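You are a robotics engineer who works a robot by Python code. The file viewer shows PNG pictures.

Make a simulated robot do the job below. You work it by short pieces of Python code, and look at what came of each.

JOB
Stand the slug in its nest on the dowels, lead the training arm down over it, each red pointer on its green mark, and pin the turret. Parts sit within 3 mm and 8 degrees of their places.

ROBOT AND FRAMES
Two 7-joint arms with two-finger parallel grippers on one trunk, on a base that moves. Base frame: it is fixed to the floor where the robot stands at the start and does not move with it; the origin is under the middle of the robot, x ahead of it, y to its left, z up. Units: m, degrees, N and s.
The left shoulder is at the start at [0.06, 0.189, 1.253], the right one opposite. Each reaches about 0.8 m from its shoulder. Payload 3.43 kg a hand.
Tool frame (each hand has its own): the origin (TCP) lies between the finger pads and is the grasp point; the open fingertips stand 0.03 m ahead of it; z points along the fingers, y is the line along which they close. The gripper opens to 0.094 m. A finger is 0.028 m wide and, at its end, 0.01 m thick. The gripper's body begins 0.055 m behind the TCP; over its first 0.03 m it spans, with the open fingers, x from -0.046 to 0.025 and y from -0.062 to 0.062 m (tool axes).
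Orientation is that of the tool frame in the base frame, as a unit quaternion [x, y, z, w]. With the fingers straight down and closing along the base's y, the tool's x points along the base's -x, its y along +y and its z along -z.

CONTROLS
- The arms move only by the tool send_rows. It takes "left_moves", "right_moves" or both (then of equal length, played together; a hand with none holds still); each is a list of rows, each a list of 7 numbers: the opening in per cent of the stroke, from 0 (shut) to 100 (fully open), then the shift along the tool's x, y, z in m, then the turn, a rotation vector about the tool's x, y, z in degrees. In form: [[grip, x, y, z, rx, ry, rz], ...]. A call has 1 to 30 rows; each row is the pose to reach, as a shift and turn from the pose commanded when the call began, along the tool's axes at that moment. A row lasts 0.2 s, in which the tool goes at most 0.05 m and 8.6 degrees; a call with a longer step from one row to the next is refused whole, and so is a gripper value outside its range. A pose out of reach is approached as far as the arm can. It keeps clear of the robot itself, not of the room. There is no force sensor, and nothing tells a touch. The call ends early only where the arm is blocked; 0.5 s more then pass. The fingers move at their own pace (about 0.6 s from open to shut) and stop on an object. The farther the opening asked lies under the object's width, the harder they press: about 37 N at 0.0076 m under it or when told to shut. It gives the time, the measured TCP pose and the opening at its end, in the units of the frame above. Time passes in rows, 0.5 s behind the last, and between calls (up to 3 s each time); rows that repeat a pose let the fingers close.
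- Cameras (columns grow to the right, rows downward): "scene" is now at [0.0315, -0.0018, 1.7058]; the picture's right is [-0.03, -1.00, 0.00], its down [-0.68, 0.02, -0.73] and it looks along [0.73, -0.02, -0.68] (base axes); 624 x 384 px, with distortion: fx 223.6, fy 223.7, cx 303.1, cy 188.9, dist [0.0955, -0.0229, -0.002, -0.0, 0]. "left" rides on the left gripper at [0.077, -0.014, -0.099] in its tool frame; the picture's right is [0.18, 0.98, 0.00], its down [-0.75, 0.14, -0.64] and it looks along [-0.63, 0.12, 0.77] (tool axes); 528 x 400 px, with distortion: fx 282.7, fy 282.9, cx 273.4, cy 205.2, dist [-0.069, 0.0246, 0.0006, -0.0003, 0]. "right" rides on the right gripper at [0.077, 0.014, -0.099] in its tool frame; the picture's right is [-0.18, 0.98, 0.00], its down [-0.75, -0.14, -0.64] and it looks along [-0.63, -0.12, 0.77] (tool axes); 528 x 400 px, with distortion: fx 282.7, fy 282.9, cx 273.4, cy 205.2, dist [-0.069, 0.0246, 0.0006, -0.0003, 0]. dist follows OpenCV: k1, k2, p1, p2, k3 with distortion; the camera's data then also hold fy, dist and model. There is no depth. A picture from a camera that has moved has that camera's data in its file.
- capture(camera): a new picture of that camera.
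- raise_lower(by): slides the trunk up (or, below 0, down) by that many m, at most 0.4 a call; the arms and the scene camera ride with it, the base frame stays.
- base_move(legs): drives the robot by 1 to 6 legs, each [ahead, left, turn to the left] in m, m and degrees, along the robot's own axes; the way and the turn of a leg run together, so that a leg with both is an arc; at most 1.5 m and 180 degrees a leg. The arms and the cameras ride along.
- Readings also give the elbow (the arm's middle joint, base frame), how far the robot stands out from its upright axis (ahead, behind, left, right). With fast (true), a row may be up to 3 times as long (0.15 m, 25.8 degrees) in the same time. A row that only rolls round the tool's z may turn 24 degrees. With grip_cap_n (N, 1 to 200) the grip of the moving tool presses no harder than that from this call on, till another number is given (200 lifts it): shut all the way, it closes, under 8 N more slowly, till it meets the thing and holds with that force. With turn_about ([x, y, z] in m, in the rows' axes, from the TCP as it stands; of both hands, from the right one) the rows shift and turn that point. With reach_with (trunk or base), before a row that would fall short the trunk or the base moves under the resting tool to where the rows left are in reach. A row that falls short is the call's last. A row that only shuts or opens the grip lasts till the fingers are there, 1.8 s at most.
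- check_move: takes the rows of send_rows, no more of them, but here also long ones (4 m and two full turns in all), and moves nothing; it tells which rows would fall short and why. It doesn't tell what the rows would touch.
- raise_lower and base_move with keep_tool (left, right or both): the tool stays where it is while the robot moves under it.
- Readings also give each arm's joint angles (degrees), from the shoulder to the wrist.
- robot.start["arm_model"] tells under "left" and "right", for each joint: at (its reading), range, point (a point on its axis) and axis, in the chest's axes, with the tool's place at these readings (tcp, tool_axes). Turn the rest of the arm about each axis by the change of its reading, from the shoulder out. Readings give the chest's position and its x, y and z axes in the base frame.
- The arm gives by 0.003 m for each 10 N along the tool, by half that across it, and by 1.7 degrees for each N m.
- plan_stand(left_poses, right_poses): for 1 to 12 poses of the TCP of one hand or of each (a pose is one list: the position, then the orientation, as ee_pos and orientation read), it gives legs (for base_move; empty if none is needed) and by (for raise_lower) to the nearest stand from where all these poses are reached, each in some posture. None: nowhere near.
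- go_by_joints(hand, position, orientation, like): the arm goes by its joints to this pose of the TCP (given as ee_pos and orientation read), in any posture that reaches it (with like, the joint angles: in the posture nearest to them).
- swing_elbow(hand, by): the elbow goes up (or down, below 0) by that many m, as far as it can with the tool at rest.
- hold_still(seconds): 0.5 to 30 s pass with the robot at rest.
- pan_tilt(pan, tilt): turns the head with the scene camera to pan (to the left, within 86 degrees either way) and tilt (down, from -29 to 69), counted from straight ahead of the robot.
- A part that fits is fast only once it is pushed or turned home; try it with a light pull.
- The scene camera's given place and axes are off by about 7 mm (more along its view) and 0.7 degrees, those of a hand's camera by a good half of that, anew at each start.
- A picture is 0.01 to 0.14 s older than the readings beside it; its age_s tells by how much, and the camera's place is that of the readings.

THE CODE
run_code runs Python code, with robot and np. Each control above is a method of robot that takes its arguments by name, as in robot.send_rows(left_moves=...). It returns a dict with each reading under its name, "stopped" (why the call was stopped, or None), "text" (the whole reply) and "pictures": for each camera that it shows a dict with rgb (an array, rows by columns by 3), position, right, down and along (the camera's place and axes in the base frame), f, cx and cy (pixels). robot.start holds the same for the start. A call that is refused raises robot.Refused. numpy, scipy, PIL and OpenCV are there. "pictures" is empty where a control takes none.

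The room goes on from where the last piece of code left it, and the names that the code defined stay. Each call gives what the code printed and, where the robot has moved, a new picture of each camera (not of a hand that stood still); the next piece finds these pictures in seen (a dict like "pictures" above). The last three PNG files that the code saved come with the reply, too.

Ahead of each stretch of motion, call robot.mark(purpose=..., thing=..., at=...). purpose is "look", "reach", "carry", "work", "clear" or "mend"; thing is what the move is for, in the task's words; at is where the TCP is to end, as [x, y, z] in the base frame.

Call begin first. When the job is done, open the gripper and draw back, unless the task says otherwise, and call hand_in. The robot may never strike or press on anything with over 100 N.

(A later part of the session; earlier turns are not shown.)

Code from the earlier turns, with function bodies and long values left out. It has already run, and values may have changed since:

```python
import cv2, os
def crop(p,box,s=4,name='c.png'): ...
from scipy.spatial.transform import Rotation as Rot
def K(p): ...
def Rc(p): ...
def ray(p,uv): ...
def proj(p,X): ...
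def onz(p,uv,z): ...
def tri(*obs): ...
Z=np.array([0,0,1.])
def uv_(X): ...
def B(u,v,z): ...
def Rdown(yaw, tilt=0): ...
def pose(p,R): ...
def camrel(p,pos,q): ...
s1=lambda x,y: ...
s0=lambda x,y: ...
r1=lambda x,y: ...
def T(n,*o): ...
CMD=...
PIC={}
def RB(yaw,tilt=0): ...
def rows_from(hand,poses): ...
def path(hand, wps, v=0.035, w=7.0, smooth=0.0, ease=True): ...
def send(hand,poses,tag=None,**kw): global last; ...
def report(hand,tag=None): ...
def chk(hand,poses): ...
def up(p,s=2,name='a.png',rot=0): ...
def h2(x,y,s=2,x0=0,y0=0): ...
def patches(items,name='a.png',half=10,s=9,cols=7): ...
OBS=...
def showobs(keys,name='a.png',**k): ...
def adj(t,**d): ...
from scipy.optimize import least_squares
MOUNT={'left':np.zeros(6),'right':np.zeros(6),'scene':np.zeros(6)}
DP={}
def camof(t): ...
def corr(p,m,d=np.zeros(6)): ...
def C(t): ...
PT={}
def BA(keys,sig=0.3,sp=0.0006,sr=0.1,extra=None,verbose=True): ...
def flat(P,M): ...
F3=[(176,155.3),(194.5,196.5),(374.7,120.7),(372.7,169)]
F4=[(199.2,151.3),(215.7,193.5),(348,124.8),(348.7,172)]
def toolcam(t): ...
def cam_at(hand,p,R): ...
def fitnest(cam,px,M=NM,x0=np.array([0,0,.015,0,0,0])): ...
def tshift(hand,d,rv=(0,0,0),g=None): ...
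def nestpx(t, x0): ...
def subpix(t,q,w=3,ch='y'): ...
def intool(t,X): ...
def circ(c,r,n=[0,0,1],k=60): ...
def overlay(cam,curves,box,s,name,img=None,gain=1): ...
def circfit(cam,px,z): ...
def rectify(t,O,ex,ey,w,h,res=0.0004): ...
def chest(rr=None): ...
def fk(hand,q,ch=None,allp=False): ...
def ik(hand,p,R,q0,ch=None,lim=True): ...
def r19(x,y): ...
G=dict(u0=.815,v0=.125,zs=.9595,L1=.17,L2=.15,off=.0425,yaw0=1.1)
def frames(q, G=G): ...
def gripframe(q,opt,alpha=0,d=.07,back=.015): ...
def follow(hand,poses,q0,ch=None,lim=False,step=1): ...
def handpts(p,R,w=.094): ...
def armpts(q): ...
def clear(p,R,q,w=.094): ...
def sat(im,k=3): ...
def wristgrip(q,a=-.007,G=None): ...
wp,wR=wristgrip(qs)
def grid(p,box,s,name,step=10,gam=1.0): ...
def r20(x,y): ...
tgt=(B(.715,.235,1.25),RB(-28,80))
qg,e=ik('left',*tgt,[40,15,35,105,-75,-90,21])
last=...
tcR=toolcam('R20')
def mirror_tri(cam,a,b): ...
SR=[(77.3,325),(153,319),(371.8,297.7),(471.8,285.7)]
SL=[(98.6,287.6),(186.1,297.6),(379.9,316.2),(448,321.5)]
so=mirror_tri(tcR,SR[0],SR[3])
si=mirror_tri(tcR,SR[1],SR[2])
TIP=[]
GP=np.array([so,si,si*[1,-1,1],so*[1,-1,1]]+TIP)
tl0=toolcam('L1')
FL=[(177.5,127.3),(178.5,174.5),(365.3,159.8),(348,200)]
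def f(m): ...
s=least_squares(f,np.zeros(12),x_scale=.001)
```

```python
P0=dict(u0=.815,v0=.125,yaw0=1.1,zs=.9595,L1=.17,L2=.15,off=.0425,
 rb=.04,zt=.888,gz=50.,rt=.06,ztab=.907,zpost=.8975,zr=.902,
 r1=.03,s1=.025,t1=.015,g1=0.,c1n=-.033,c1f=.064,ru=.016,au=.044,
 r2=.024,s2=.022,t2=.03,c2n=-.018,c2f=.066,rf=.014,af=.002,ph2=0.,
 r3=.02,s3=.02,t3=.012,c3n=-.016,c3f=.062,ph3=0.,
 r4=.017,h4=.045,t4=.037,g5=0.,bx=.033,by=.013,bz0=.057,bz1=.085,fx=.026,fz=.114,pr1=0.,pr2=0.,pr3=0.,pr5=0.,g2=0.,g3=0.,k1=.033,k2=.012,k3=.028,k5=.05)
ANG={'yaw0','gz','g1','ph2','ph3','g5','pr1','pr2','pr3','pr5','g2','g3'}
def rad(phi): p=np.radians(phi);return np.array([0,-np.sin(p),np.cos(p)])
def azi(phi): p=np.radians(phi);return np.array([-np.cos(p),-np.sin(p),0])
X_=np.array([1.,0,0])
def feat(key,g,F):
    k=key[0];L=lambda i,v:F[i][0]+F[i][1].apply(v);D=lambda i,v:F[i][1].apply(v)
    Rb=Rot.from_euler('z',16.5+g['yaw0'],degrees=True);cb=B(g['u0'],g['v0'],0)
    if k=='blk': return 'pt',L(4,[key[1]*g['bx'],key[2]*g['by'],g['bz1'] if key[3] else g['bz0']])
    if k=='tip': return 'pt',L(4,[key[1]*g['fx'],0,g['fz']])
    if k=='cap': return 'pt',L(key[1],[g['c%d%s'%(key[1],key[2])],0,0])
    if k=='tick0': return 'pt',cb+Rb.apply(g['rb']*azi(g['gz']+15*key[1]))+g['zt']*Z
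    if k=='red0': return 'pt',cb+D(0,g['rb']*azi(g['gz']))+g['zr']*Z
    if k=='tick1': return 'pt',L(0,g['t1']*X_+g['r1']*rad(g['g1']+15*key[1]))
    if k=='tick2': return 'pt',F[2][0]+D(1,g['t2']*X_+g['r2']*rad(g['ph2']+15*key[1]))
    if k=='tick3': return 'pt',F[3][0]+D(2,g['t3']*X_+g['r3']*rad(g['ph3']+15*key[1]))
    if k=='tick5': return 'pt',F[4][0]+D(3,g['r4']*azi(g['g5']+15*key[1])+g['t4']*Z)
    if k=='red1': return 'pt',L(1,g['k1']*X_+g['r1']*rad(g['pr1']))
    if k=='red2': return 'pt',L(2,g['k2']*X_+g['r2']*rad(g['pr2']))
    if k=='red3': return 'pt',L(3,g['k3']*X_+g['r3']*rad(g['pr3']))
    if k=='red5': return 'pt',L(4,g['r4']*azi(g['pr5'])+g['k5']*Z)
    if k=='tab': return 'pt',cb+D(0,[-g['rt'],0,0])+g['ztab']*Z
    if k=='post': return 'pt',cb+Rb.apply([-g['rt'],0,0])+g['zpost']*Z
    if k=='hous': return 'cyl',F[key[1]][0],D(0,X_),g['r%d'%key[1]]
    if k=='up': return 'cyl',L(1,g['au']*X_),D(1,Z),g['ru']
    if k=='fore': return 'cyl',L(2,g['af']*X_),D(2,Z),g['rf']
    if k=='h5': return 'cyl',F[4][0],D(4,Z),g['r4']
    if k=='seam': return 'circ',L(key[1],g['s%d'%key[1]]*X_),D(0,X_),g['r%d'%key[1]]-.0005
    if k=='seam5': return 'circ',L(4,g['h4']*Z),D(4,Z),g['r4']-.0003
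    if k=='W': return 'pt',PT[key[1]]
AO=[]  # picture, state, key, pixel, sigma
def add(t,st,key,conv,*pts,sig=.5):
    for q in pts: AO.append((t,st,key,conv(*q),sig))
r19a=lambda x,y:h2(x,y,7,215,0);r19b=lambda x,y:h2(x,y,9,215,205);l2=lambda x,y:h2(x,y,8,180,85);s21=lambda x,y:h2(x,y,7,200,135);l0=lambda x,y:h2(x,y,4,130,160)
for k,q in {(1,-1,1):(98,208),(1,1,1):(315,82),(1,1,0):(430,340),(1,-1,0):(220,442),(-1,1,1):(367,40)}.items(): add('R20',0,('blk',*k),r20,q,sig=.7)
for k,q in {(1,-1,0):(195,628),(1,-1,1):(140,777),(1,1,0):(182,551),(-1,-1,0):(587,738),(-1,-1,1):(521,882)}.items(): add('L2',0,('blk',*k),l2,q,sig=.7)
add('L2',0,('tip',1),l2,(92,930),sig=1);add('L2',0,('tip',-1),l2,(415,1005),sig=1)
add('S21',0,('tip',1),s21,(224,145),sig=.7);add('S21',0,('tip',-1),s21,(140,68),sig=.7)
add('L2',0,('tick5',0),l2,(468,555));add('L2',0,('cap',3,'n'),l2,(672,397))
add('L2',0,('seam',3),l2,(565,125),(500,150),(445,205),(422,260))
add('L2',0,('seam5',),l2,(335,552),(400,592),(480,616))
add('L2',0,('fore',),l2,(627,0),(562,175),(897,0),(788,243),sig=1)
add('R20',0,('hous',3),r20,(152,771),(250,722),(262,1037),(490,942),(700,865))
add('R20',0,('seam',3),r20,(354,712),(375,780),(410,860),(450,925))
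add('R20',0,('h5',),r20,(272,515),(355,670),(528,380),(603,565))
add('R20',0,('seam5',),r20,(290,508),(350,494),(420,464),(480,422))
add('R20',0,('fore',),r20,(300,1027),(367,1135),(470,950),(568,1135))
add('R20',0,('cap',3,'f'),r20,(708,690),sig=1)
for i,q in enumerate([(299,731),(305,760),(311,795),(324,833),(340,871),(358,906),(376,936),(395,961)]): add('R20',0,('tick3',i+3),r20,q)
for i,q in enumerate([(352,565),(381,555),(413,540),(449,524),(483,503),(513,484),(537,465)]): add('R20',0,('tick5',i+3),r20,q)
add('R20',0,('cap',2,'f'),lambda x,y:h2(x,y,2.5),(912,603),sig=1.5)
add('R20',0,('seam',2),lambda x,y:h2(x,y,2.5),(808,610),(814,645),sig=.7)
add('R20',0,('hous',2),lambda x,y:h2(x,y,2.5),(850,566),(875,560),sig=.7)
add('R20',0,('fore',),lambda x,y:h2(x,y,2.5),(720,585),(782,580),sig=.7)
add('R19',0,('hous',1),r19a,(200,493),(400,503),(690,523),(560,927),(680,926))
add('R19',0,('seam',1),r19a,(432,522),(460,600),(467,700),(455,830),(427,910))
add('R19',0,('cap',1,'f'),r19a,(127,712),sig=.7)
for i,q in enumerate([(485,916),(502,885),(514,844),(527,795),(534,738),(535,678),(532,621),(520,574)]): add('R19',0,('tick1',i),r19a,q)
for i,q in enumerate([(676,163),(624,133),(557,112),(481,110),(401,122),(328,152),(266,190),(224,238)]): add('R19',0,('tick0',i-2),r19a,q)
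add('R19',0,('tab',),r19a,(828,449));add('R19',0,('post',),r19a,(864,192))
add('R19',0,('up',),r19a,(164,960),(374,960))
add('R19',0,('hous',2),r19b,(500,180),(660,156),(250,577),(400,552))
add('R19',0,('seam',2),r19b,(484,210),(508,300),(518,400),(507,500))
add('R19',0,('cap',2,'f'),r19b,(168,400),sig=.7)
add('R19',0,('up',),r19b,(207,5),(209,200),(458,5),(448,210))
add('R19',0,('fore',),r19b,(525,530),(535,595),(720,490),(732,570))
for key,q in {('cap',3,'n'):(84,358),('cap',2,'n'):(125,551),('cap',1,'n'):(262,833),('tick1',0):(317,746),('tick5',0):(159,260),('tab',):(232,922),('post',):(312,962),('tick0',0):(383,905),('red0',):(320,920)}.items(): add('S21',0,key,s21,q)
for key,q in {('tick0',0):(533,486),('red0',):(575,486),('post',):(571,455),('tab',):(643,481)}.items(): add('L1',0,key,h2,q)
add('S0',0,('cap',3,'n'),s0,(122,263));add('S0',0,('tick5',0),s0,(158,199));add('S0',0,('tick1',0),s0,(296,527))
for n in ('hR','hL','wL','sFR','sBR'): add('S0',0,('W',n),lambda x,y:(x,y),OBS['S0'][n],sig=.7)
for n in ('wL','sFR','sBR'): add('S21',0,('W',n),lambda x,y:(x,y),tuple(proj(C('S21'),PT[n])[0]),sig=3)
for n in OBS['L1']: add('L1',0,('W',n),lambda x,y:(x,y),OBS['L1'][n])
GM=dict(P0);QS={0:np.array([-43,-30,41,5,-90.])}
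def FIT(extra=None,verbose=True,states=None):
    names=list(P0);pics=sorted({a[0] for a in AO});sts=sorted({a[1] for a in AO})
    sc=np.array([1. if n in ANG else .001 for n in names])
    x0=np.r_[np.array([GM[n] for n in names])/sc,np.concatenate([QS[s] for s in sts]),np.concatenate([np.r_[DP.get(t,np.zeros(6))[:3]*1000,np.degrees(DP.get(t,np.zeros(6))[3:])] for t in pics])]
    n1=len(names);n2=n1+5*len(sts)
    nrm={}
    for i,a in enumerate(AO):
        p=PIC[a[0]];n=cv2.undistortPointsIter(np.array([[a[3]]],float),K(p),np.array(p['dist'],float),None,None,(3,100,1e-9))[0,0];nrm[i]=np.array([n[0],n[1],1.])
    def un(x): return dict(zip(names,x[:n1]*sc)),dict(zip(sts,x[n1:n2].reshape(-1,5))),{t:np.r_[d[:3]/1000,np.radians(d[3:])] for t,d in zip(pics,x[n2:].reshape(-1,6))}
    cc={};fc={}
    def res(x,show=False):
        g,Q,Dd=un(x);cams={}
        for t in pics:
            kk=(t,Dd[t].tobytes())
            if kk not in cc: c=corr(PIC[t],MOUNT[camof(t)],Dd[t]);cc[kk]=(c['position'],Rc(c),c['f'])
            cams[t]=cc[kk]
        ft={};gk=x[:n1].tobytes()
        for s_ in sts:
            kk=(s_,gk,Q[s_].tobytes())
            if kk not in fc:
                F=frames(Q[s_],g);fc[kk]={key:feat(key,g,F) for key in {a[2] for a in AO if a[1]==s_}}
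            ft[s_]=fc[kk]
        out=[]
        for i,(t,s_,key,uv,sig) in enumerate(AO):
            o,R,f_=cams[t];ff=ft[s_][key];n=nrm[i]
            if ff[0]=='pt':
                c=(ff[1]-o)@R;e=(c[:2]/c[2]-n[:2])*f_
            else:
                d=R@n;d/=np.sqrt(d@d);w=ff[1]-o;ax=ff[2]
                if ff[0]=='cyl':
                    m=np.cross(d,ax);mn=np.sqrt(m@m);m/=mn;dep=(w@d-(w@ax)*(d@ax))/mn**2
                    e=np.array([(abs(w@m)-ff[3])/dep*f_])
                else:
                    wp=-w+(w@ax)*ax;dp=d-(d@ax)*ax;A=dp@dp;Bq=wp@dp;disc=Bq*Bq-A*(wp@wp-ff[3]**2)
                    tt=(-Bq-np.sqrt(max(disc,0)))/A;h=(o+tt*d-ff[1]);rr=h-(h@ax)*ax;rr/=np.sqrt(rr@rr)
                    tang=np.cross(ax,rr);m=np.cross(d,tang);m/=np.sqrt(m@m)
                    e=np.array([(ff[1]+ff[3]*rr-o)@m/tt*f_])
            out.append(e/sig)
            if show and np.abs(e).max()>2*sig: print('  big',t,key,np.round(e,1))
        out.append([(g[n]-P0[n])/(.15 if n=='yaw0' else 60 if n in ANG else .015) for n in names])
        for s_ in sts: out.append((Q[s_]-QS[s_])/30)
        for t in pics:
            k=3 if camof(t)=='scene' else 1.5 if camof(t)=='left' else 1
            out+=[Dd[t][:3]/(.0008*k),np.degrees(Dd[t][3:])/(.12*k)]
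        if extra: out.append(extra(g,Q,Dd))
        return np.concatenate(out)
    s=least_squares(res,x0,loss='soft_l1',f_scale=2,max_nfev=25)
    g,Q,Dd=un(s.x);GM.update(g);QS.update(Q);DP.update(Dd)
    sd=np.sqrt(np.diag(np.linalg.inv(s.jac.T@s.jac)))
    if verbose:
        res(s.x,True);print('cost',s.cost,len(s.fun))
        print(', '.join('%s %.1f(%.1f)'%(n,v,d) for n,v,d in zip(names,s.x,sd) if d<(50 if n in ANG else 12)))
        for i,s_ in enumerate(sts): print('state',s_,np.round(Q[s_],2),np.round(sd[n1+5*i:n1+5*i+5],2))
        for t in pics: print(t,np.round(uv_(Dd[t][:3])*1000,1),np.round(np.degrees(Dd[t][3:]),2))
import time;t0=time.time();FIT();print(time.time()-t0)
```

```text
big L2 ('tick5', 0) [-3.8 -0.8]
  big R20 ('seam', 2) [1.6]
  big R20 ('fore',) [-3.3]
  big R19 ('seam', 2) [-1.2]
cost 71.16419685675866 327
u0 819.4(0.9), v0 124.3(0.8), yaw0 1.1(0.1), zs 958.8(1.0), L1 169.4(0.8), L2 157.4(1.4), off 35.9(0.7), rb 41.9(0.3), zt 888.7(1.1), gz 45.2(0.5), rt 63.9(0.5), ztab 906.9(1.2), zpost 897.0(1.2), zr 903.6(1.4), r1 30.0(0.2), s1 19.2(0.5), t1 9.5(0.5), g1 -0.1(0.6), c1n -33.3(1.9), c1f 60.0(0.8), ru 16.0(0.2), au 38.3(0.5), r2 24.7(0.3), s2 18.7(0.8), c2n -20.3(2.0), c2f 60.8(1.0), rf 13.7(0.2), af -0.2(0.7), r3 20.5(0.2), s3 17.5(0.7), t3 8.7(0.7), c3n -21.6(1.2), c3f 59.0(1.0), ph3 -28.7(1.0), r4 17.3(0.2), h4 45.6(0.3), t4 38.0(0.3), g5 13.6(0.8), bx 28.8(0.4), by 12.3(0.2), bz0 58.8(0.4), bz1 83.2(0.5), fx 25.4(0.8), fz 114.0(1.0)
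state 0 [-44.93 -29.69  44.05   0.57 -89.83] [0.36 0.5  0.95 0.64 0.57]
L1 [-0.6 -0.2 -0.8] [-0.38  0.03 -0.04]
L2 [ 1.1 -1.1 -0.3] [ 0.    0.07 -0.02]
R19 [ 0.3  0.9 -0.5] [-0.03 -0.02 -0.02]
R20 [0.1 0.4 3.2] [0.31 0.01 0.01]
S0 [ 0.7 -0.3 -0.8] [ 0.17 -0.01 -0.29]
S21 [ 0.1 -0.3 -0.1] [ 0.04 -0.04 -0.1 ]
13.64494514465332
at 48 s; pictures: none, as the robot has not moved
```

```python
sv=dict(MOUNT);MOUNT['left']=np.zeros(6);MOUNT['right']=np.zeros(6)
TL0=toolcam('L1');TR0=toolcam('R20');MOUNT.update(sv)
F3=[(176.2,155),(194.5,196.5),(373.6,120),(372,169)];F4=[(199.2,150.8),(215.7,193.5),(347.6,124.2),(348.2,172)]
def gripres(M):
    cr=corr(TR0,M['right']);cl=corr(TL0,M['left']);out=[]
    groups=[[(cr,SR[0],-1,0),(cr,SR[3],1,0),(cl,SL[0],-1,0),(cl,SL[3],1,0)],[(cr,SR[1],-1,0),(cr,SR[2],1,0),(cl,SL[1],-1,0),(cl,SL[2],1,0)]]
    for k in (0,1): groups.append([(cr,F3[k],-1,.047),(cr,F3[k+2],1,.047),(cr,F4[k],-1,.035),(cr,F4[k+2],1,.035),(cl,FL[k],-1,.047),(cl,FL[k+2],1,.047)])
    pts=[]
    for gi,gp_ in enumerate(groups):
        A=np.zeros((3,3));b=np.zeros(3);Rr=[]
        for c,uv,sg,hw in gp_:
            o,d=ray(c,uv);m=np.array([1,sg,1]);o=o*m-[0,hw,0];d=d*m;Mx=np.eye(3)-np.outer(d,d);A+=Mx;b+=Mx@o;Rr.append((o,Mx))
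        X=np.linalg.solve(A,b);pts.append(X)
        for o,Mx in Rr: out+=list(Mx@(X-o)/np.linalg.norm(X-o)*283/(.6,.6,.7,1.5)[gi])
    return out,pts
BA(['R0','R1','R2','R3','R4','R6','R7','R11','R16','L1','S1'],extra=lambda P,M:flat(P,M)+gripres(M)[0]+[(gripres(M)[1][2][2]-.025)/.004])
print(gripres(MOUNT)[1],np.round(gripres(MOUNT)[0],1));print(toolcam('L1')['position'],toolcam('R20')['position'])
AO[:]=[(t,s_,(('tick5',k[1]+1) if (t=='R20' and k[0]=='tick5') else k),uv,sg) for t,s_,k,uv,sg in AO]
AO[:]=[a for a in AO if not(a[0]=='R20' and a[2]==('fore',) and a[3][1]>200)]
QF=np.array([0,30,75,75,0.])
def pri(g,Q,D):
    RING=(PT['dL']+PT['dR'])/2
    return np.r_[(g['L1']-.17)/.001,(g['L2']-.16)/.001,(frames(QF,g)[4][0]-RING)[:2]/.002,g['af']/.0005]
FIT(pri);print(uv_(frames(QF,GM)[4][0]))
```

```text
R0 rms 0.38 [] dp [0.1 0.2 0.1] [ 0.03 -0.04  0.03]
R1 rms 0.18 [] dp [ 0.3 -0.2 -0.3] [-0.04 -0.02  0.04]
R2 rms 0.21 [] dp [-0.4  0.1  0.2] [0.   0.08 0.01]
R3 rms 0.22 [] dp [-0.2 -0.1 -0.4] [-0.02 -0.11 -0.  ]
R4 rms 0.16 [] dp [-0.4 -0.5  0.6] [ 0.   -0.02 -0.02]
R6 rms 0.39 [('dR', [0.8, 0.0]), ('sFR', [-0.2, -1.1])] dp [ 0.5 -0.5 -1.1] [-0.06  0.04  0.07]
R7 rms 0.11 [] dp [-0.1  0.4 -0.2] [0.   0.04 0.01]
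R11 rms 0.19 [] dp [0.2 0.6 0.8] [ 0.04 -0.02 -0.02]
R16 rms 0.29 [('sBR', [0.2, -0.7])] dp [-0.  -0.2  0. ] [-0.02  0.04 -0.02]
L1 rms 0.23 [] dp [0.1 0.2 0.1] [ 0.01 -0.03  0.  ]
S1 rms 0.19 [] dp [ 0.  0. -0.] [-0.   -0.02 -0.  ]
left [ 1.8  0.5 -2. ] [-0.18  0.02 -0.04] sd [0.4 1.5 1.8] [0.15 0.12 0.1 ]
right [-2.   3.8  5.8] [ 0.31  0.17 -0.  ] sd [0.4 1.5 1.7] [0.1  0.1  0.08]
scene [ 0.2 -2.4  2.7] [ 0.51  0.1  -0.09] sd [4.4 4.7 3.3] [0.3  0.26 0.26]
b1 [ 0.8598 -0.345   0.8657] [1.5 0.9 2.6]
b2 [ 0.8962 -0.349   0.8614] [7.4 1.  7.4]
cBL [ 0.6915 -0.1487  0.8687] [0.4 0.6 2.3]
cBR [ 0.703  -0.2419  0.8685] [0.5 0.6 2.3]
cFL [ 0.6404 -0.1547  0.8686] [0.4 0.6 2.3]
cFR [ 0.6516 -0.2483  0.8684] [0.4 0.6 2.3]
dL [ 0.8597 -0.0775  0.8855] [0.6 0.9 2.3]
dR [ 0.8609 -0.1494  0.8855] [0.6 0.8 2.3]
hL [ 0.6673 -0.1629  0.8685] [0.4 0.6 2.3]
hR [ 0.6759 -0.2343  0.8686] [0.4 0.6 2.3]
lbB [ 0.8234 -0.1556  0.8672] [0.5 0.7 2.3]
lbF [ 0.8108 -0.1559  0.8674] [0.5 0.7 2.3]
pBR [ 0.9106 -0.1767  0.8626] [0.9 0.9 2.7]
pFR [ 0.7413 -0.1805  0.8659] [0.5 0.8 2.5]
sBR [ 0.899  -0.1645  0.867 ] [0.8 0.9 2.5]
sFR [ 0.7533 -0.1671  0.8685] [0.4 0.7 2.3]
wL [ 0.6636 -0.0585  0.8691] [0.4 0.6 2.3]
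[array([ 0.0238,  0.0392, -0.0695]), array([ 0.0239,  0.0214, -0.0696]), array([0.012 , 0.0013, 0.0263]), array([-0.0136,  0.0007,  0.0241])] [-0.1  0.1 -0.3  0.  -0.2  0.3  0.2  0.2  0.2 -0.1 -0.1 -0.1 -0.1  0.
 -0.1  0.1  0.3  0.1 -0.  -0.2  0.  -0.  -0.  -0.   0.7 -0.2  0.5 -0.7
 -0.2 -0.3  0.8  0.2  0.3 -0.7 -0.2 -0.3 -0.6  0.3 -0.4  0.4  0.1  0.2
 -0.  -0.  -0.  -0.3 -0.2 -0.2  0.2  0.2  0.  -0.6 -0.  -0.4  0.3 -0.
  0.3  0.4  0.1  0.3]
[ 0.0782 -0.0133 -0.1014] [ 0.0718  0.012  -0.0979]
  big R20 ('seam', 2) [1.5]
  big R19 ('seam', 2) [-1.1]
cost 50.56196130564616 330
u0 819.7(0.8), v0 124.6(0.7), yaw0 1.1(0.1), zs 958.1(0.9), L1 169.7(0.6), L2 159.0(0.8), off 36.0(0.5), rb 42.0(0.3), zt 887.9(1.1), gz 45.2(0.5), rt 64.1(0.5), ztab 906.1(1.1), zpost 896.3(1.1), zr 902.9(1.4), r1 30.1(0.2), s1 19.4(0.5), t1 9.7(0.5), g1 -0.2(0.6), c1n -33.3(1.9), c1f 60.2(0.8), ru 16.1(0.2), au 38.4(0.4), r2 24.8(0.3), s2 18.8(0.6), c2n -20.3(1.9), c2f 61.0(0.9), rf 13.8(0.2), af -0.1(0.4), r3 20.4(0.2), s3 17.9(0.5), t3 9.1(0.5), c3n -22.5(1.1), c3f 59.2(0.9), ph3 -29.3(0.9), r4 17.2(0.2), h4 45.4(0.3), t4 37.8(0.3), g5 -0.2(0.8), bx 28.7(0.4), by 12.3(0.2), bz0 58.6(0.4), bz1 83.0(0.5), fx 25.4(0.8), fz 114.2(1.0)
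state 0 [-45.06 -29.72  44.75  -0.1  -89.58] [0.34 0.39 0.68 0.52 0.56]
L1 [ 0.2  0.2 -1.2] [-0.2   0.02  0.12]
L2 [ 1.  -1.1  0.6] [-0.02  0.    0.02]
R19 [ 0.3  1.2 -1. ] [-0.08 -0.01 -0.  ]
R20 [0.4 0.2 3.8] [ 0.27 -0.07 -0.03]
S0 [ 0.4 -0.2 -0.5] [ 0.13 -0.01 -0.23]
S21 [-0.  -0.5  0.2] [ 0.05  0.02 -0.1 ]
[ 0.8603 -0.1131  1.064 ]
at 48 s; pictures: none, as the robot has not moved
```

```python
G.update({k:GM[k] for k in G})
qs=QS[0].copy();qm=np.array([0,30,75,qs[3],qs[4]])
AW=-.011
wp,wR=wristgrip(qs,AW,GM);print(uv_(wp))
offL=B(.002,0,-.0015)
robot.mark(purpose="reach",thing="training arm",at=[float(x) for x in wp])
ps=path('left',[(wp-offL+wR.apply([0,0,-.085]),wR,85),(wp-offL+wR.apply([0,0,-.05]),wR,72)],v=0.025,w=6,smooth=.6)
chk('left',ps)
send('left',ps+[ps[-1]],'L3')
def curves(q,g=None):
    g=g or GM;F=frames(q,g);cs=[];ax=F[0][1].apply(X_)
    for i,rc in ((1,.025),(2,.0205),(3,.0165)):
        for a,rr in ((g['c%dn'%i],rc),(g['s%d'%i],g['r%d'%i]),(g['c%df'%i],rc)): cs.append((circ(F[i][0]+a*ax,rr,ax),(0,0,255)))
    cs.append((circ(F[4][0]+F[4][1].apply(g['h4']*Z),g['r4'],F[4][1].apply(Z)),(0,0,255)))
    Lb=lambda x,y,z:F[4][0]+F[4][1].apply([x*g['bx'],y*g['by'],g['bz1'] if z else g['bz0']])
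    for z in(0,1): cs.append((np.array([Lb(x,y,z) for x,y in((1,1),(1,-1),(-1,-1),(-1,1),(1,1))]),(255,0,255)))
    for x in(1,-1):
        for y in(1,-1): cs.append((np.array([Lb(x,y,0),Lb(x,y,1)]),(255,0,255)))
    return cs
_=overlay(C('L3'),curves(qs),(150,20,390,260),4,'a.png')
```

```text
[0.8415 0.1632 1.2591]
every row is in reach
L3 left t 50.8 uvz [0.8047 0.1984 1.2604] err mm [ 1.1  0.6 -0.2] rot err [-0.24  0.17 -0.27] w 0.0679 q [38.0, 27.4, 18.1, 103.8, -83.3, -86.2, 15.5]
code26:22: RuntimeWarning: invalid value encountered in cast
  cv2.polylines(im,[np.round(q*8).astype(np.int32)],False,col,1,cv2.LINE_AA,3)
at 51 s; pictures: scene, left, a.png
```

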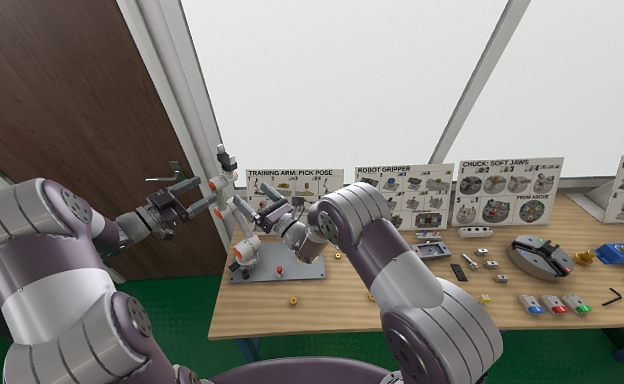

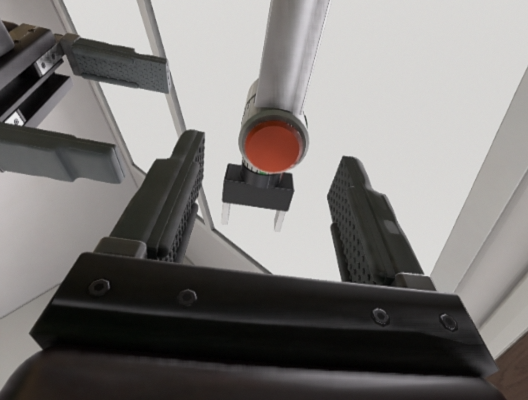

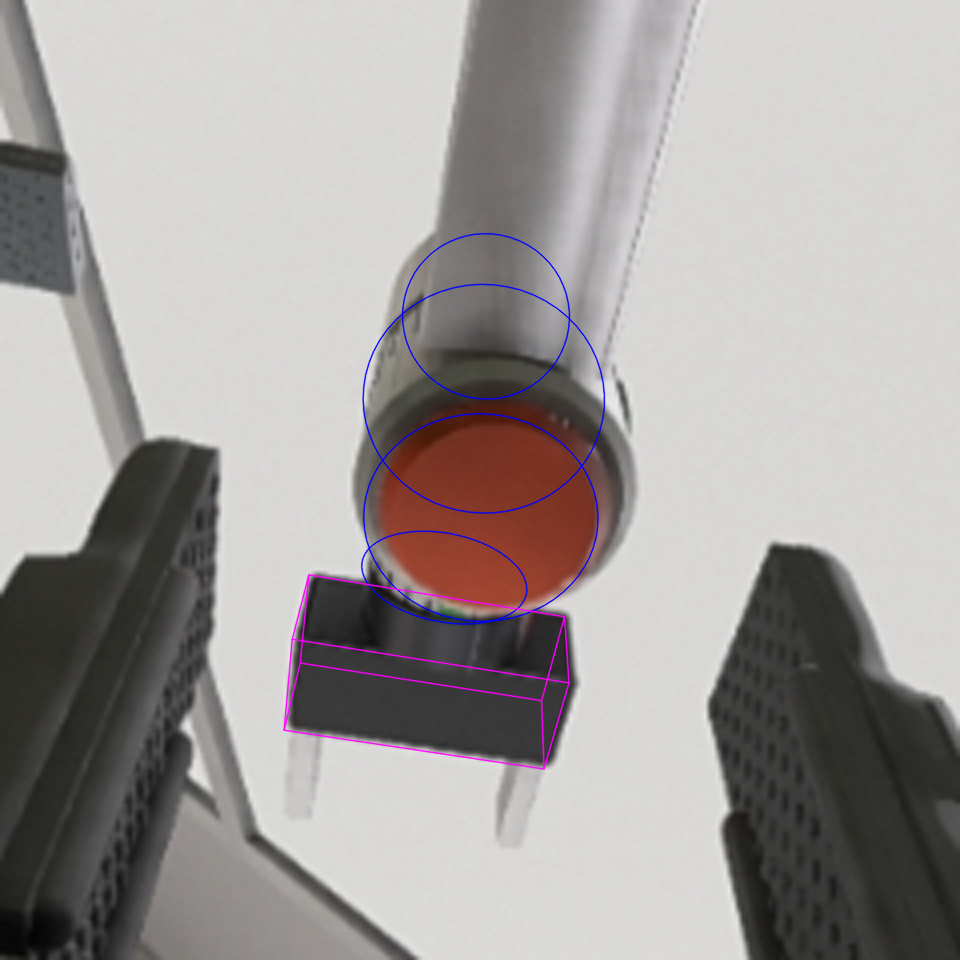

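```python
l3=lambda x,y:h2(x,y,4,150,20)
add('L3',0,('cap',3,'n'),l3,(493,514))
add('L3',0,('fore',),l3,(469,5),(437,225),(702,5),(613,360),sig=.8)
add('L3',0,('hous',3),l3,(355,465),(395,285),(636,455),sig=.8)
for k,q in {(1,-1,1):(286,728),(1,1,0):(309,574),(-1,-1,0):(577,684),(-1,-1,1):(552,766),(-1,1,0):(569,615)}.items(): add('L3',0,('blk',*k),l3,q,sig=.7)
add('L3',0,('tip',1),l3,(298,812),sig=1);add('L3',0,('tip',-1),l3,(510,838),sig=1)
FIT(pri);G.update({k:GM[k] for k in G})
qs=QS[0].copy();wp,wR=wristgrip(qs,AW,GM)
d=intool('L3',wp);print(d)
def Rtool(t):
    return Rot.from_matrix(Rc(C(t))@Rc(toolcam(t)).T)
print((Rtool('L3').inv()*wR).as_rotvec(degrees=True))
```

```text
big R20 ('seam', 2) [1.6]
  big R19 ('seam', 2) [-1.2]
  big L3 ('tip', 1) [-0.  -2.4]
cost 62.82993853312354 359
u0 819.7(0.8), v0 124.7(0.7), yaw0 1.1(0.1), zs 957.9(0.9), L1 169.8(0.6), L2 158.7(0.8), off 36.0(0.5), rb 42.0(0.3), zt 887.7(1.1), gz 45.2(0.5), rt 64.0(0.5), ztab 905.8(1.1), zpost 896.0(1.1), zr 902.8(1.4), r1 30.0(0.2), s1 19.5(0.5), t1 9.8(0.4), g1 -0.2(0.6), c1n -33.2(1.9), c1f 60.3(0.8), ru 16.1(0.2), au 38.4(0.4), r2 24.7(0.3), s2 18.7(0.5), c2n -20.2(1.9), c2f 60.9(0.9), rf 13.9(0.2), af -0.2(0.4), r3 20.5(0.2), s3 17.8(0.5), t3 9.0(0.5), c3n -21.5(0.9), c3f 59.2(0.9), ph3 -29.1(0.8), r4 17.2(0.2), h4 45.7(0.3), t4 38.0(0.3), g5 -0.3(0.8), bx 29.0(0.3), by 12.3(0.2), bz0 59.0(0.4), bz1 83.3(0.4), fx 25.8(0.6), fz 116.2(0.9)
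state 0 [-45.16 -29.84  44.7    0.27 -89.67] [0.3  0.37 0.54 0.37 0.5 ]
L1 [ 0.1  0.3 -1.1] [-0.22  0.02  0.13]
L2 [ 0.7 -0.2 -0.2] [-0.   -0.03  0.05]
L3 [-0.  -1.6  1. ] [-0.01  0.1   0.04]
R19 [ 0.4  1.3 -1.2] [-0.09  0.01 -0.02]
R20 [0.4 0.2 3.3] [ 0.3  -0.09 -0.05]
S0 [ 0.4 -0.1 -0.4] [ 0.13 -0.01 -0.23]
S21 [-0.1 -0.6  1. ] [ 0.04  0.03 -0.1 ]
[0.0023 0.0011 0.0502]
[-0.05   -0.0125  0.1058]
at 51 s; pictures: none, as the robot has not moved
```

```python
a=tshift('left',d,g=62)
send('left',path('left',[a],v=0.018)+[a,(a[0],a[1],0),(a[0],a[1],0)],'L4')
PIC['R21']=robot.capture(camera='right')['pictures']['right'];PIC['R21']['hand']='right';PIC['R21']['ee']=(np.array(last['right_ee_pos']),Rot.from_quat(last['right_orientation']))
crop(PIC['R21'],(100,0,380,280),4,'a.png')
# right hand: waiting pose above the block's place at the end of the lead
qr=np.array(last['right_joint angles'])
W=(B(.835,-.30,1.235),RB(90,32))
qg,e=ik('right',*W,[10,25,20,75,-140,-65,65]);print(np.round(qg,1),e)
for s in np.linspace(0,1,9):
    p_,R_=fk('right',qr+(qg-qr)*s);H=np.array([uv_(x) for x in handpts(p_,R_)])
    print(round(s,2),uv_(p_),round(clear(p_,R_,qs),3),'card gap',round((.945+(H[:,2]-.86)*.62-H[:,0]).min(),3))
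def lead(s):
    k=np.clip((s-.2)/.72,0,1);k=k*k*(3-2*k)
    return np.array([qs[0]*(1-k),qs[1]+(30-qs[1])*s,qs[2]+(75-qs[2])*s,qs[3],qs[4]])
print([round(float(clear(*W,lead(s))),3) for s in np.linspace(0,1,11)])
follow('left',[wristgrip(lead(s),AW,GM) for s in np.linspace(0,1,21)],last['left_joint angles'],step=2)
```

```text
L4 left t 52.7 uvz [0.8411 0.1647 1.2591] err mm [0.3 0.5 0.4] rot err [ 0.15  0.19 -0.09] w 0.0409 q [30.6, 29.0, 17.6, 101.3, -77.3, -81.9, 16.1]
[  16.5   31.6   18.3   58.5 -149.1  -82.7   66.7] 0.002299877298121214
0.0 [0.7942 0.0405 1.2481] 0.07 card gap 0.314
0.12 [0.8002 0.0435 1.2744] 0.048 card gap 0.324
0.25 [0.8021 0.0351 1.2904] 0.046 card gap 0.334
0.38 [0.8029 0.0149 1.2945] 0.059 card gap 0.31
0.5 [ 0.8055 -0.0179  1.2876] 0.071 card gap 0.283
0.62 [ 0.8115 -0.065   1.2727] 0.107 card gap 0.27
0.75 [ 0.8204 -0.1278  1.2548] 0.162 card gap 0.262
0.88 [ 0.8298 -0.2066  1.2402] 0.25 card gap 0.269
1.0 [ 0.835 -0.3    1.235] 0.366 card gap 0.262
[0.366, 0.334, 0.294, 0.253, 0.207, 0.156, 0.115, 0.1, 0.099, 0.115, 0.149]
   [ 30.  27.  22.  98. -77. -82.  17.] 0.0
   [ 29.  19.  29. 103. -75. -82.   4.] 0.0
   [ 27.  15.  32. 111. -72. -83. -11.] 0.0
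   [ 23.  11.  34. 119. -66. -83. -28.] 0.0
   [ 14.  11.  35. 128. -50. -86. -46.] 0.0
   [ -2.  15.  35. 133. -25. -92. -61.] 0.0
   [-20.  23.  33. 130.   2. -96. -69.] 0.0
   [-32.  32.  30. 122.  23. -93. -77.] 0.0
   [-38.  40.  29. 111.  36. -89. -87.] 0.0
   [-41.  47.  28. 102.  42. -88. -98.] 0.0
   [ -42.   53.   29.   95.   43.  -88. -107.] 0.0
at 53 s; pictures: scene, left, a.png
```

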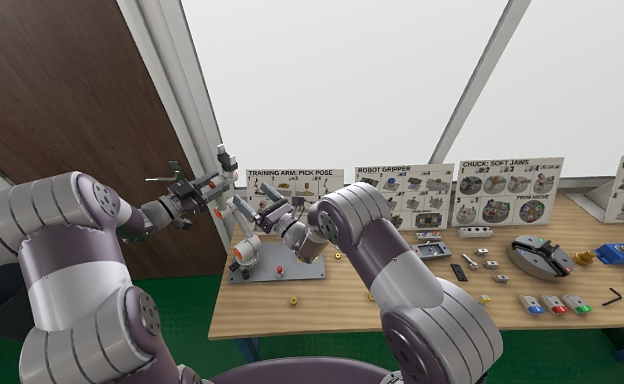

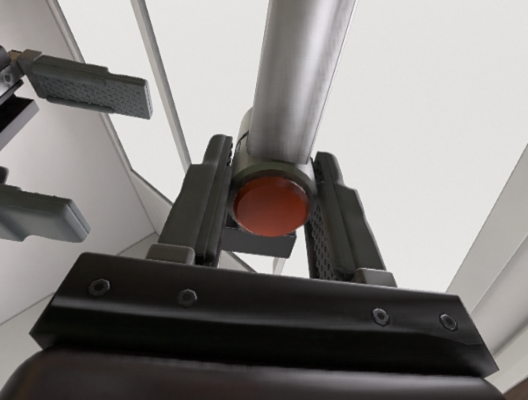

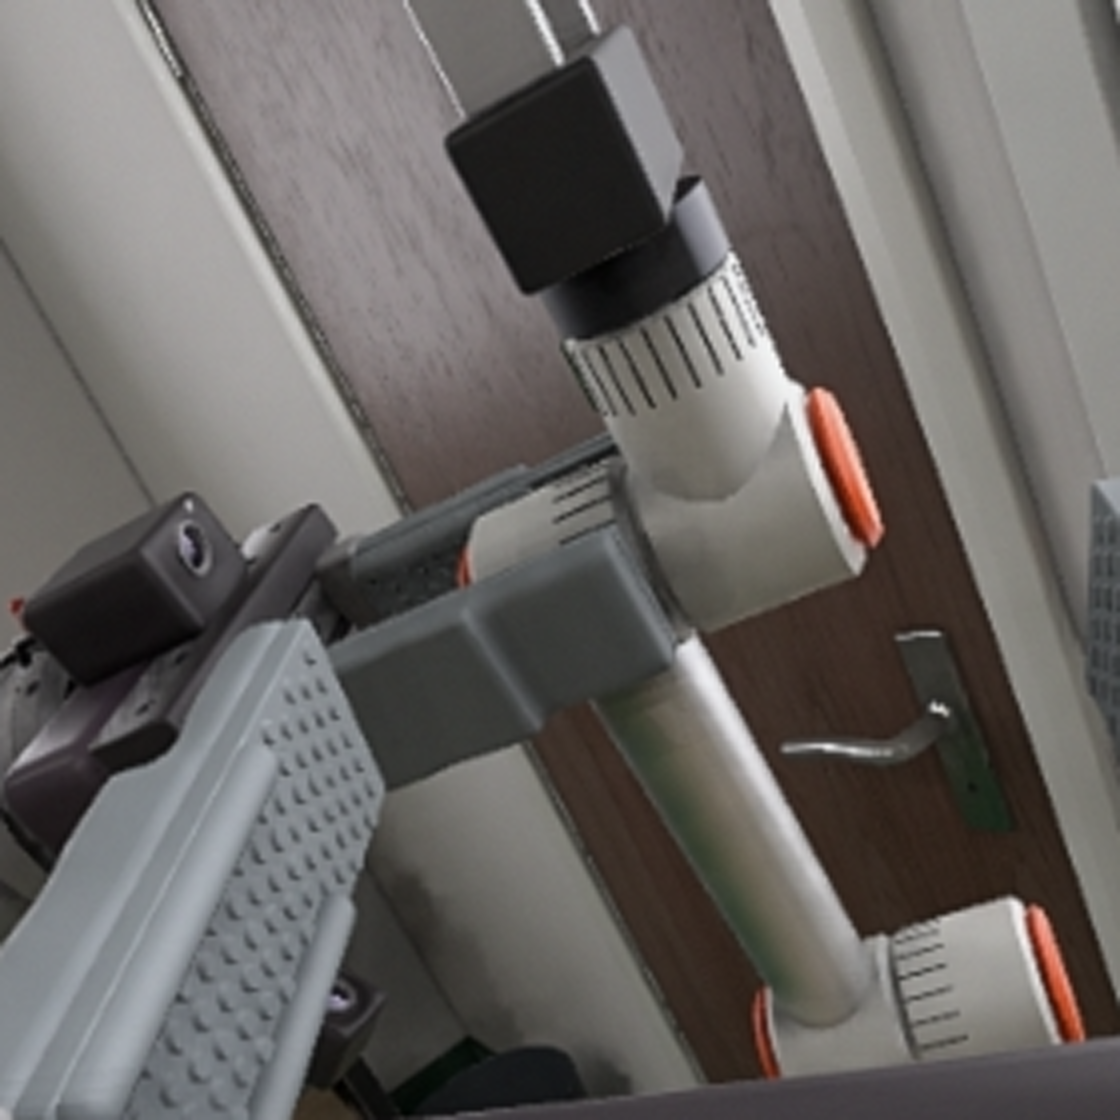

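```python
LH=np.vstack([handpts(CMD['left'][0],CMD['left'][1],.041)])
for W in [(B(.79,-.31,1.21),RB(85,32)),(B(.77,-.31,1.20),RB(78,32)),(B(.75,-.31,1.20),RB(72,32))]:
    qg,e=ik('right',*W,[10,25,20,75,-140,-65,65]);print(np.round(qg,1),e)
    print([round(float(clear(*fk('right',qr+(qg-qr)*s),qs)),3) for s in np.linspace(0,.6,9)])
    print([round(float(np.linalg.norm(handpts(*fk('right',qr+(qg-qr)*s))[:,None]-LH[None],axis=2).min()),3) for s in np.linspace(0,.6,9)])
    print([round(float(clear(*W,lead(s))),3) for s in np.linspace(.5,1,6)])
```

```text
[  19.7   21.1   23.5   75.  -147.3  -72.3   62.1] 0.00038612500632086405
[0.07, 0.063, 0.06, 0.06, 0.062, 0.068, 0.078, 0.096, 0.122]
[0.058, 0.055, 0.068, 0.068, 0.078, 0.097, 0.12, 0.139, 0.155]
[0.162, 0.123, 0.112, 0.09, 0.101, 0.133]
[  20.9   15.3   25.8   83.9 -144.7  -65.1   63.2] 0.0006487471613639948
[0.07, 0.065, 0.064, 0.063, 0.066, 0.074, 0.088, 0.108, 0.133]
[0.058, 0.057, 0.07, 0.077, 0.089, 0.11, 0.131, 0.143, 0.163]
[0.16, 0.123, 0.112, 0.095, 0.103, 0.131]
[  22.1    9.7   27.    91.3 -142.5  -60.4   64.6] 0.0012142883723705083
[0.07, 0.066, 0.065, 0.066, 0.07, 0.08, 0.096, 0.118, 0.142]
[0.058, 0.059, 0.072, 0.084, 0.098, 0.121, 0.136, 0.151, 0.17]
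[0.158, 0.125, 0.117, 0.104, 0.113, 0.139]
at 53 s; pictures: none, as the robot has not moved
```

```python
W=(B(.77,-.31,1.20),RB(78,32))
qg,e=ik('right',*W,[10,25,20,75,-140,-65,65])
robot.mark(purpose="reach",thing="training arm",at=[float(x) for x in W[0]])
last=robot.go_by_joints(hand='right',position=[float(x) for x in W[0]],orientation=[float(x) for x in W[1].as_quat()],like=[float(x) for x in qg])
CMD['right']=[W[0],W[1],100.];print(last['stopped']);report('right','R22')
offL=wristgrip(qs,AW,GM)[0]-CMD['left'][0];print('off',uv_(offL))
def ease(n): 
    t=np.arange(1,n+1)/n;a=min(.25,2.5/n);v=1/(1-a)
    return np.where(t<a,v*t*t/(2*a),np.where(t>1-a,1-v*(1-t)**2/(2*a),v*(t-a/2)))
def leadposes(s0_,s1_,n):
    out=[]
    for s in s0_+(s1_-s0_)*ease(n):
        p_,R_=wristgrip(lead(s),AW,GM);out.append((p_-offL,R_,0))
    return out
ps=leadposes(0,.3,10)
chk('left',leadposes(0,1,30))
robot.mark(purpose="work",thing="training arm",at=[float(x) for x in wristgrip(lead(1),AW,GM)[0]])
send('left',ps,'L5')
print('err in tool',CMD['left'][1].inv().apply(np.array(last['left_ee_pos'])-CMD['left'][0])*1000)
a=PIC['L4']['rgb'][100:290,180:370];b=PIC['L5']['rgb'][100:290,180:370]
up({'rgb':np.hstack([a,b])},3.5,'a.png')
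```

```text
None
R22 right t 56.5 uvz [ 0.7703 -0.3108  1.2007] err mm [ 0.3 -0.8  0.7] rot err [0.26 0.11 0.19] w 0.0931 q [20.9, 17.6, 20.0, 87.4, -144.6, -65.2, 63.1]
off [ 0.0014 -0.0003 -0.0001]
every row is in reach
L5 left t 58.8 uvz [0.765  0.0824 1.2407] err mm [ 2.2  3.1 -1.6] rot err [ 1.07 -0.75 -0.08] w 0.0402 q [23.6, 19.4, 18.9, 128.2, -66.4, -84.4, -31.1]
err in tool [ 3.696   1.7045 -0.4082]
at 59 s; pictures: scene, right, left, a.png
```

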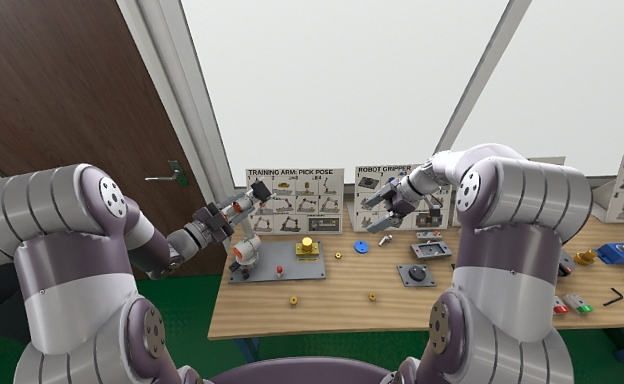

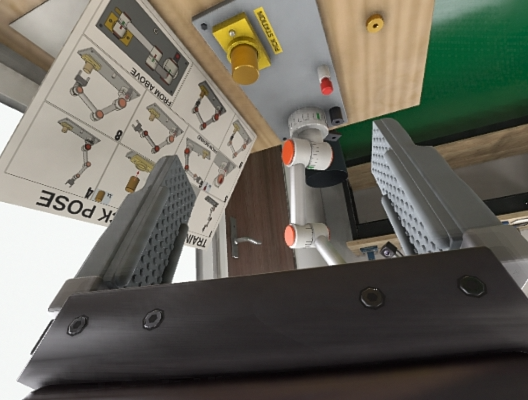

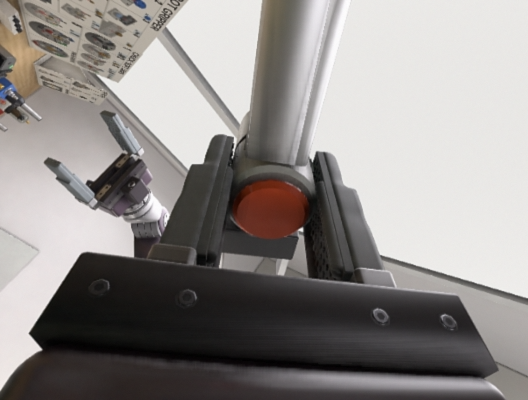

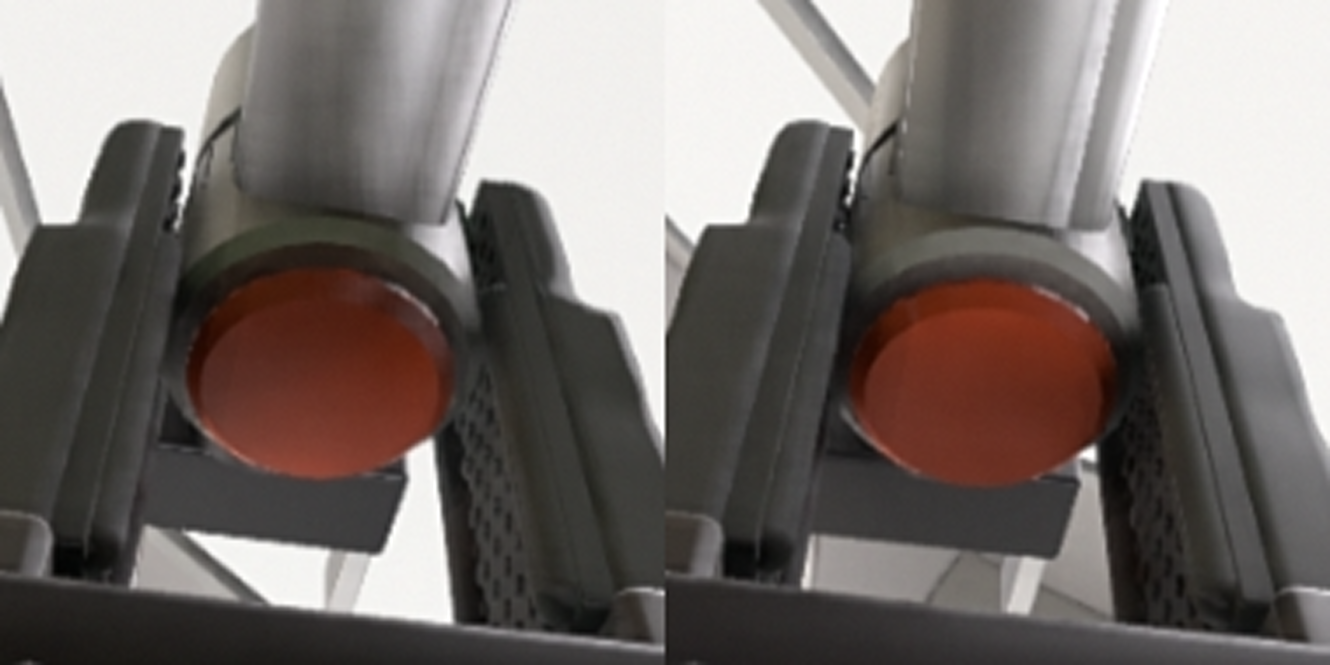

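```python
send('left',leadposes(.3,1,22),'L6')
print('err in tool',CMD['left'][1].inv().apply(np.array(last['left_ee_pos'])-CMD['left'][0])*1000)
def snap(hand,tag):
    rr=robot.capture(camera=hand);p=rr['pictures'][hand];PIC[tag]=p
    if hand!='scene':
        p['hand']=hand;p['ee']=(np.array(last[hand+'_ee_pos']),Rot.from_quat(last[hand+'_orientation']))
    return p
snap('right','R23');snap('scene','S23')
_=overlay(C('R23'),curves(lead(1)),(200,60,400,280),5,'a.png')
_=overlay(C('L6'),curves(lead(1)),(150,0,400,290),3.5,'b.png')
```

```text
L6 left t 63.5 uvz [ 0.8112 -0.1147  1.0647] err mm [-0.6 -1.4  0.7] rot err [ 0.19 -0.02  0.45] w 0.0398 q [-42.5, 51.9, 28.9, 96.7, 43.7, -88.3, -106.9]
err in tool [-1.1647  1.0296 -0.6533]
at 63 s; pictures: scene, right, left, a.png, b.png
```

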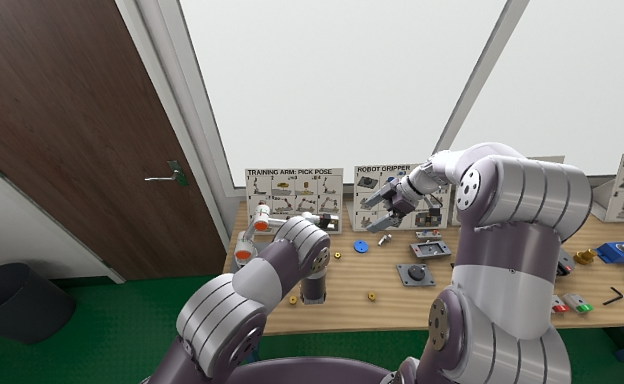

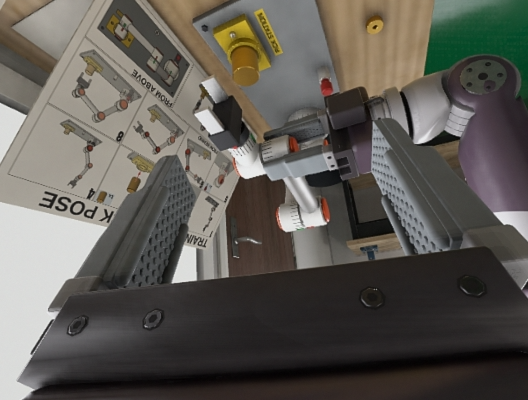

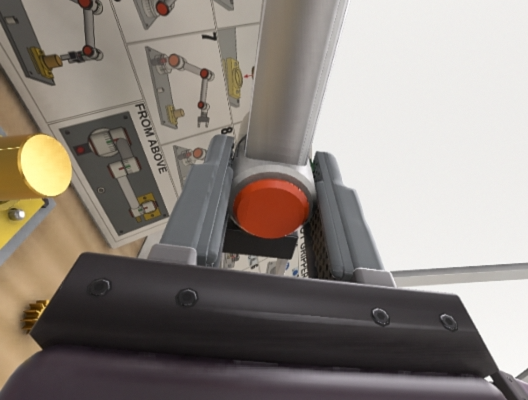

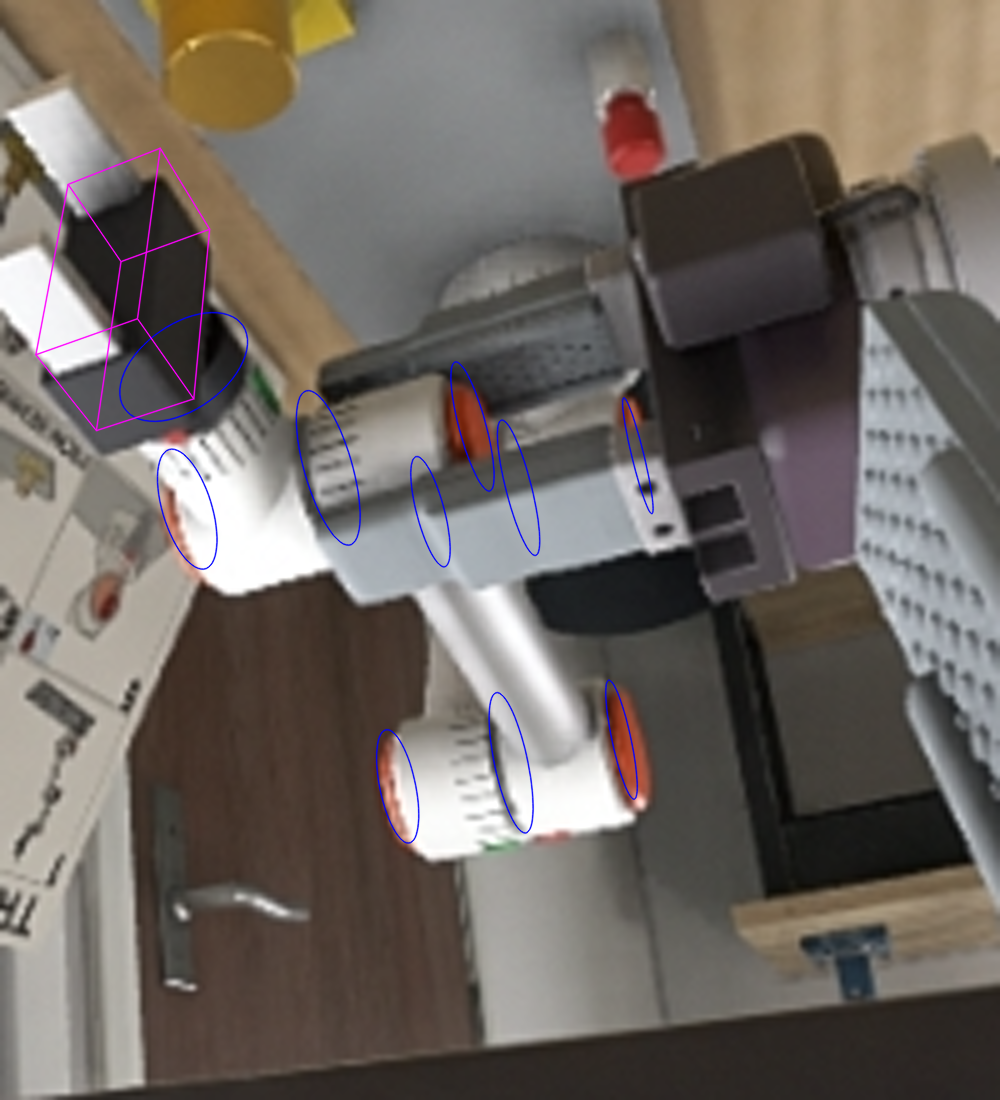

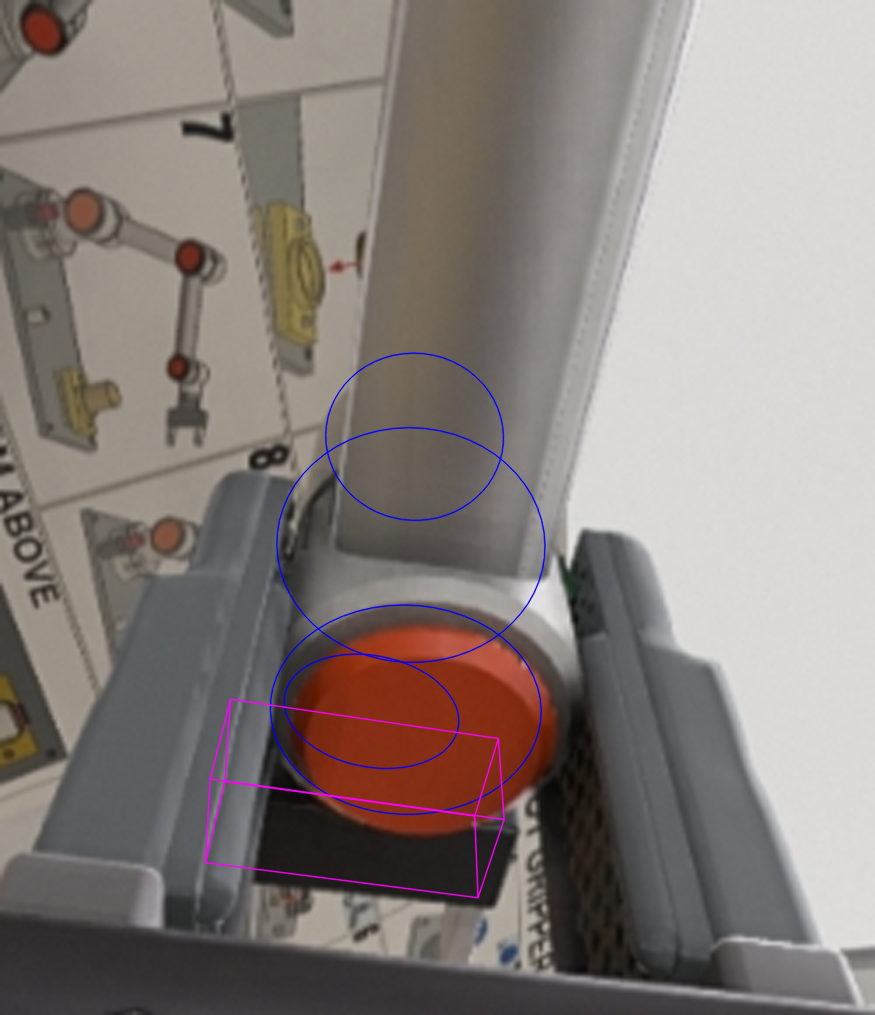

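```python
grid(PIC['R23'],(190,70,310,190),9,'a.png')
grid(PIC['R23'],(265,180,345,245),12,'b.png')
grid(PIC['S23'],(225,195,345,275),10,'c.png')
```

```text
at 63 s; pictures: a.png, b.png, c.png
```

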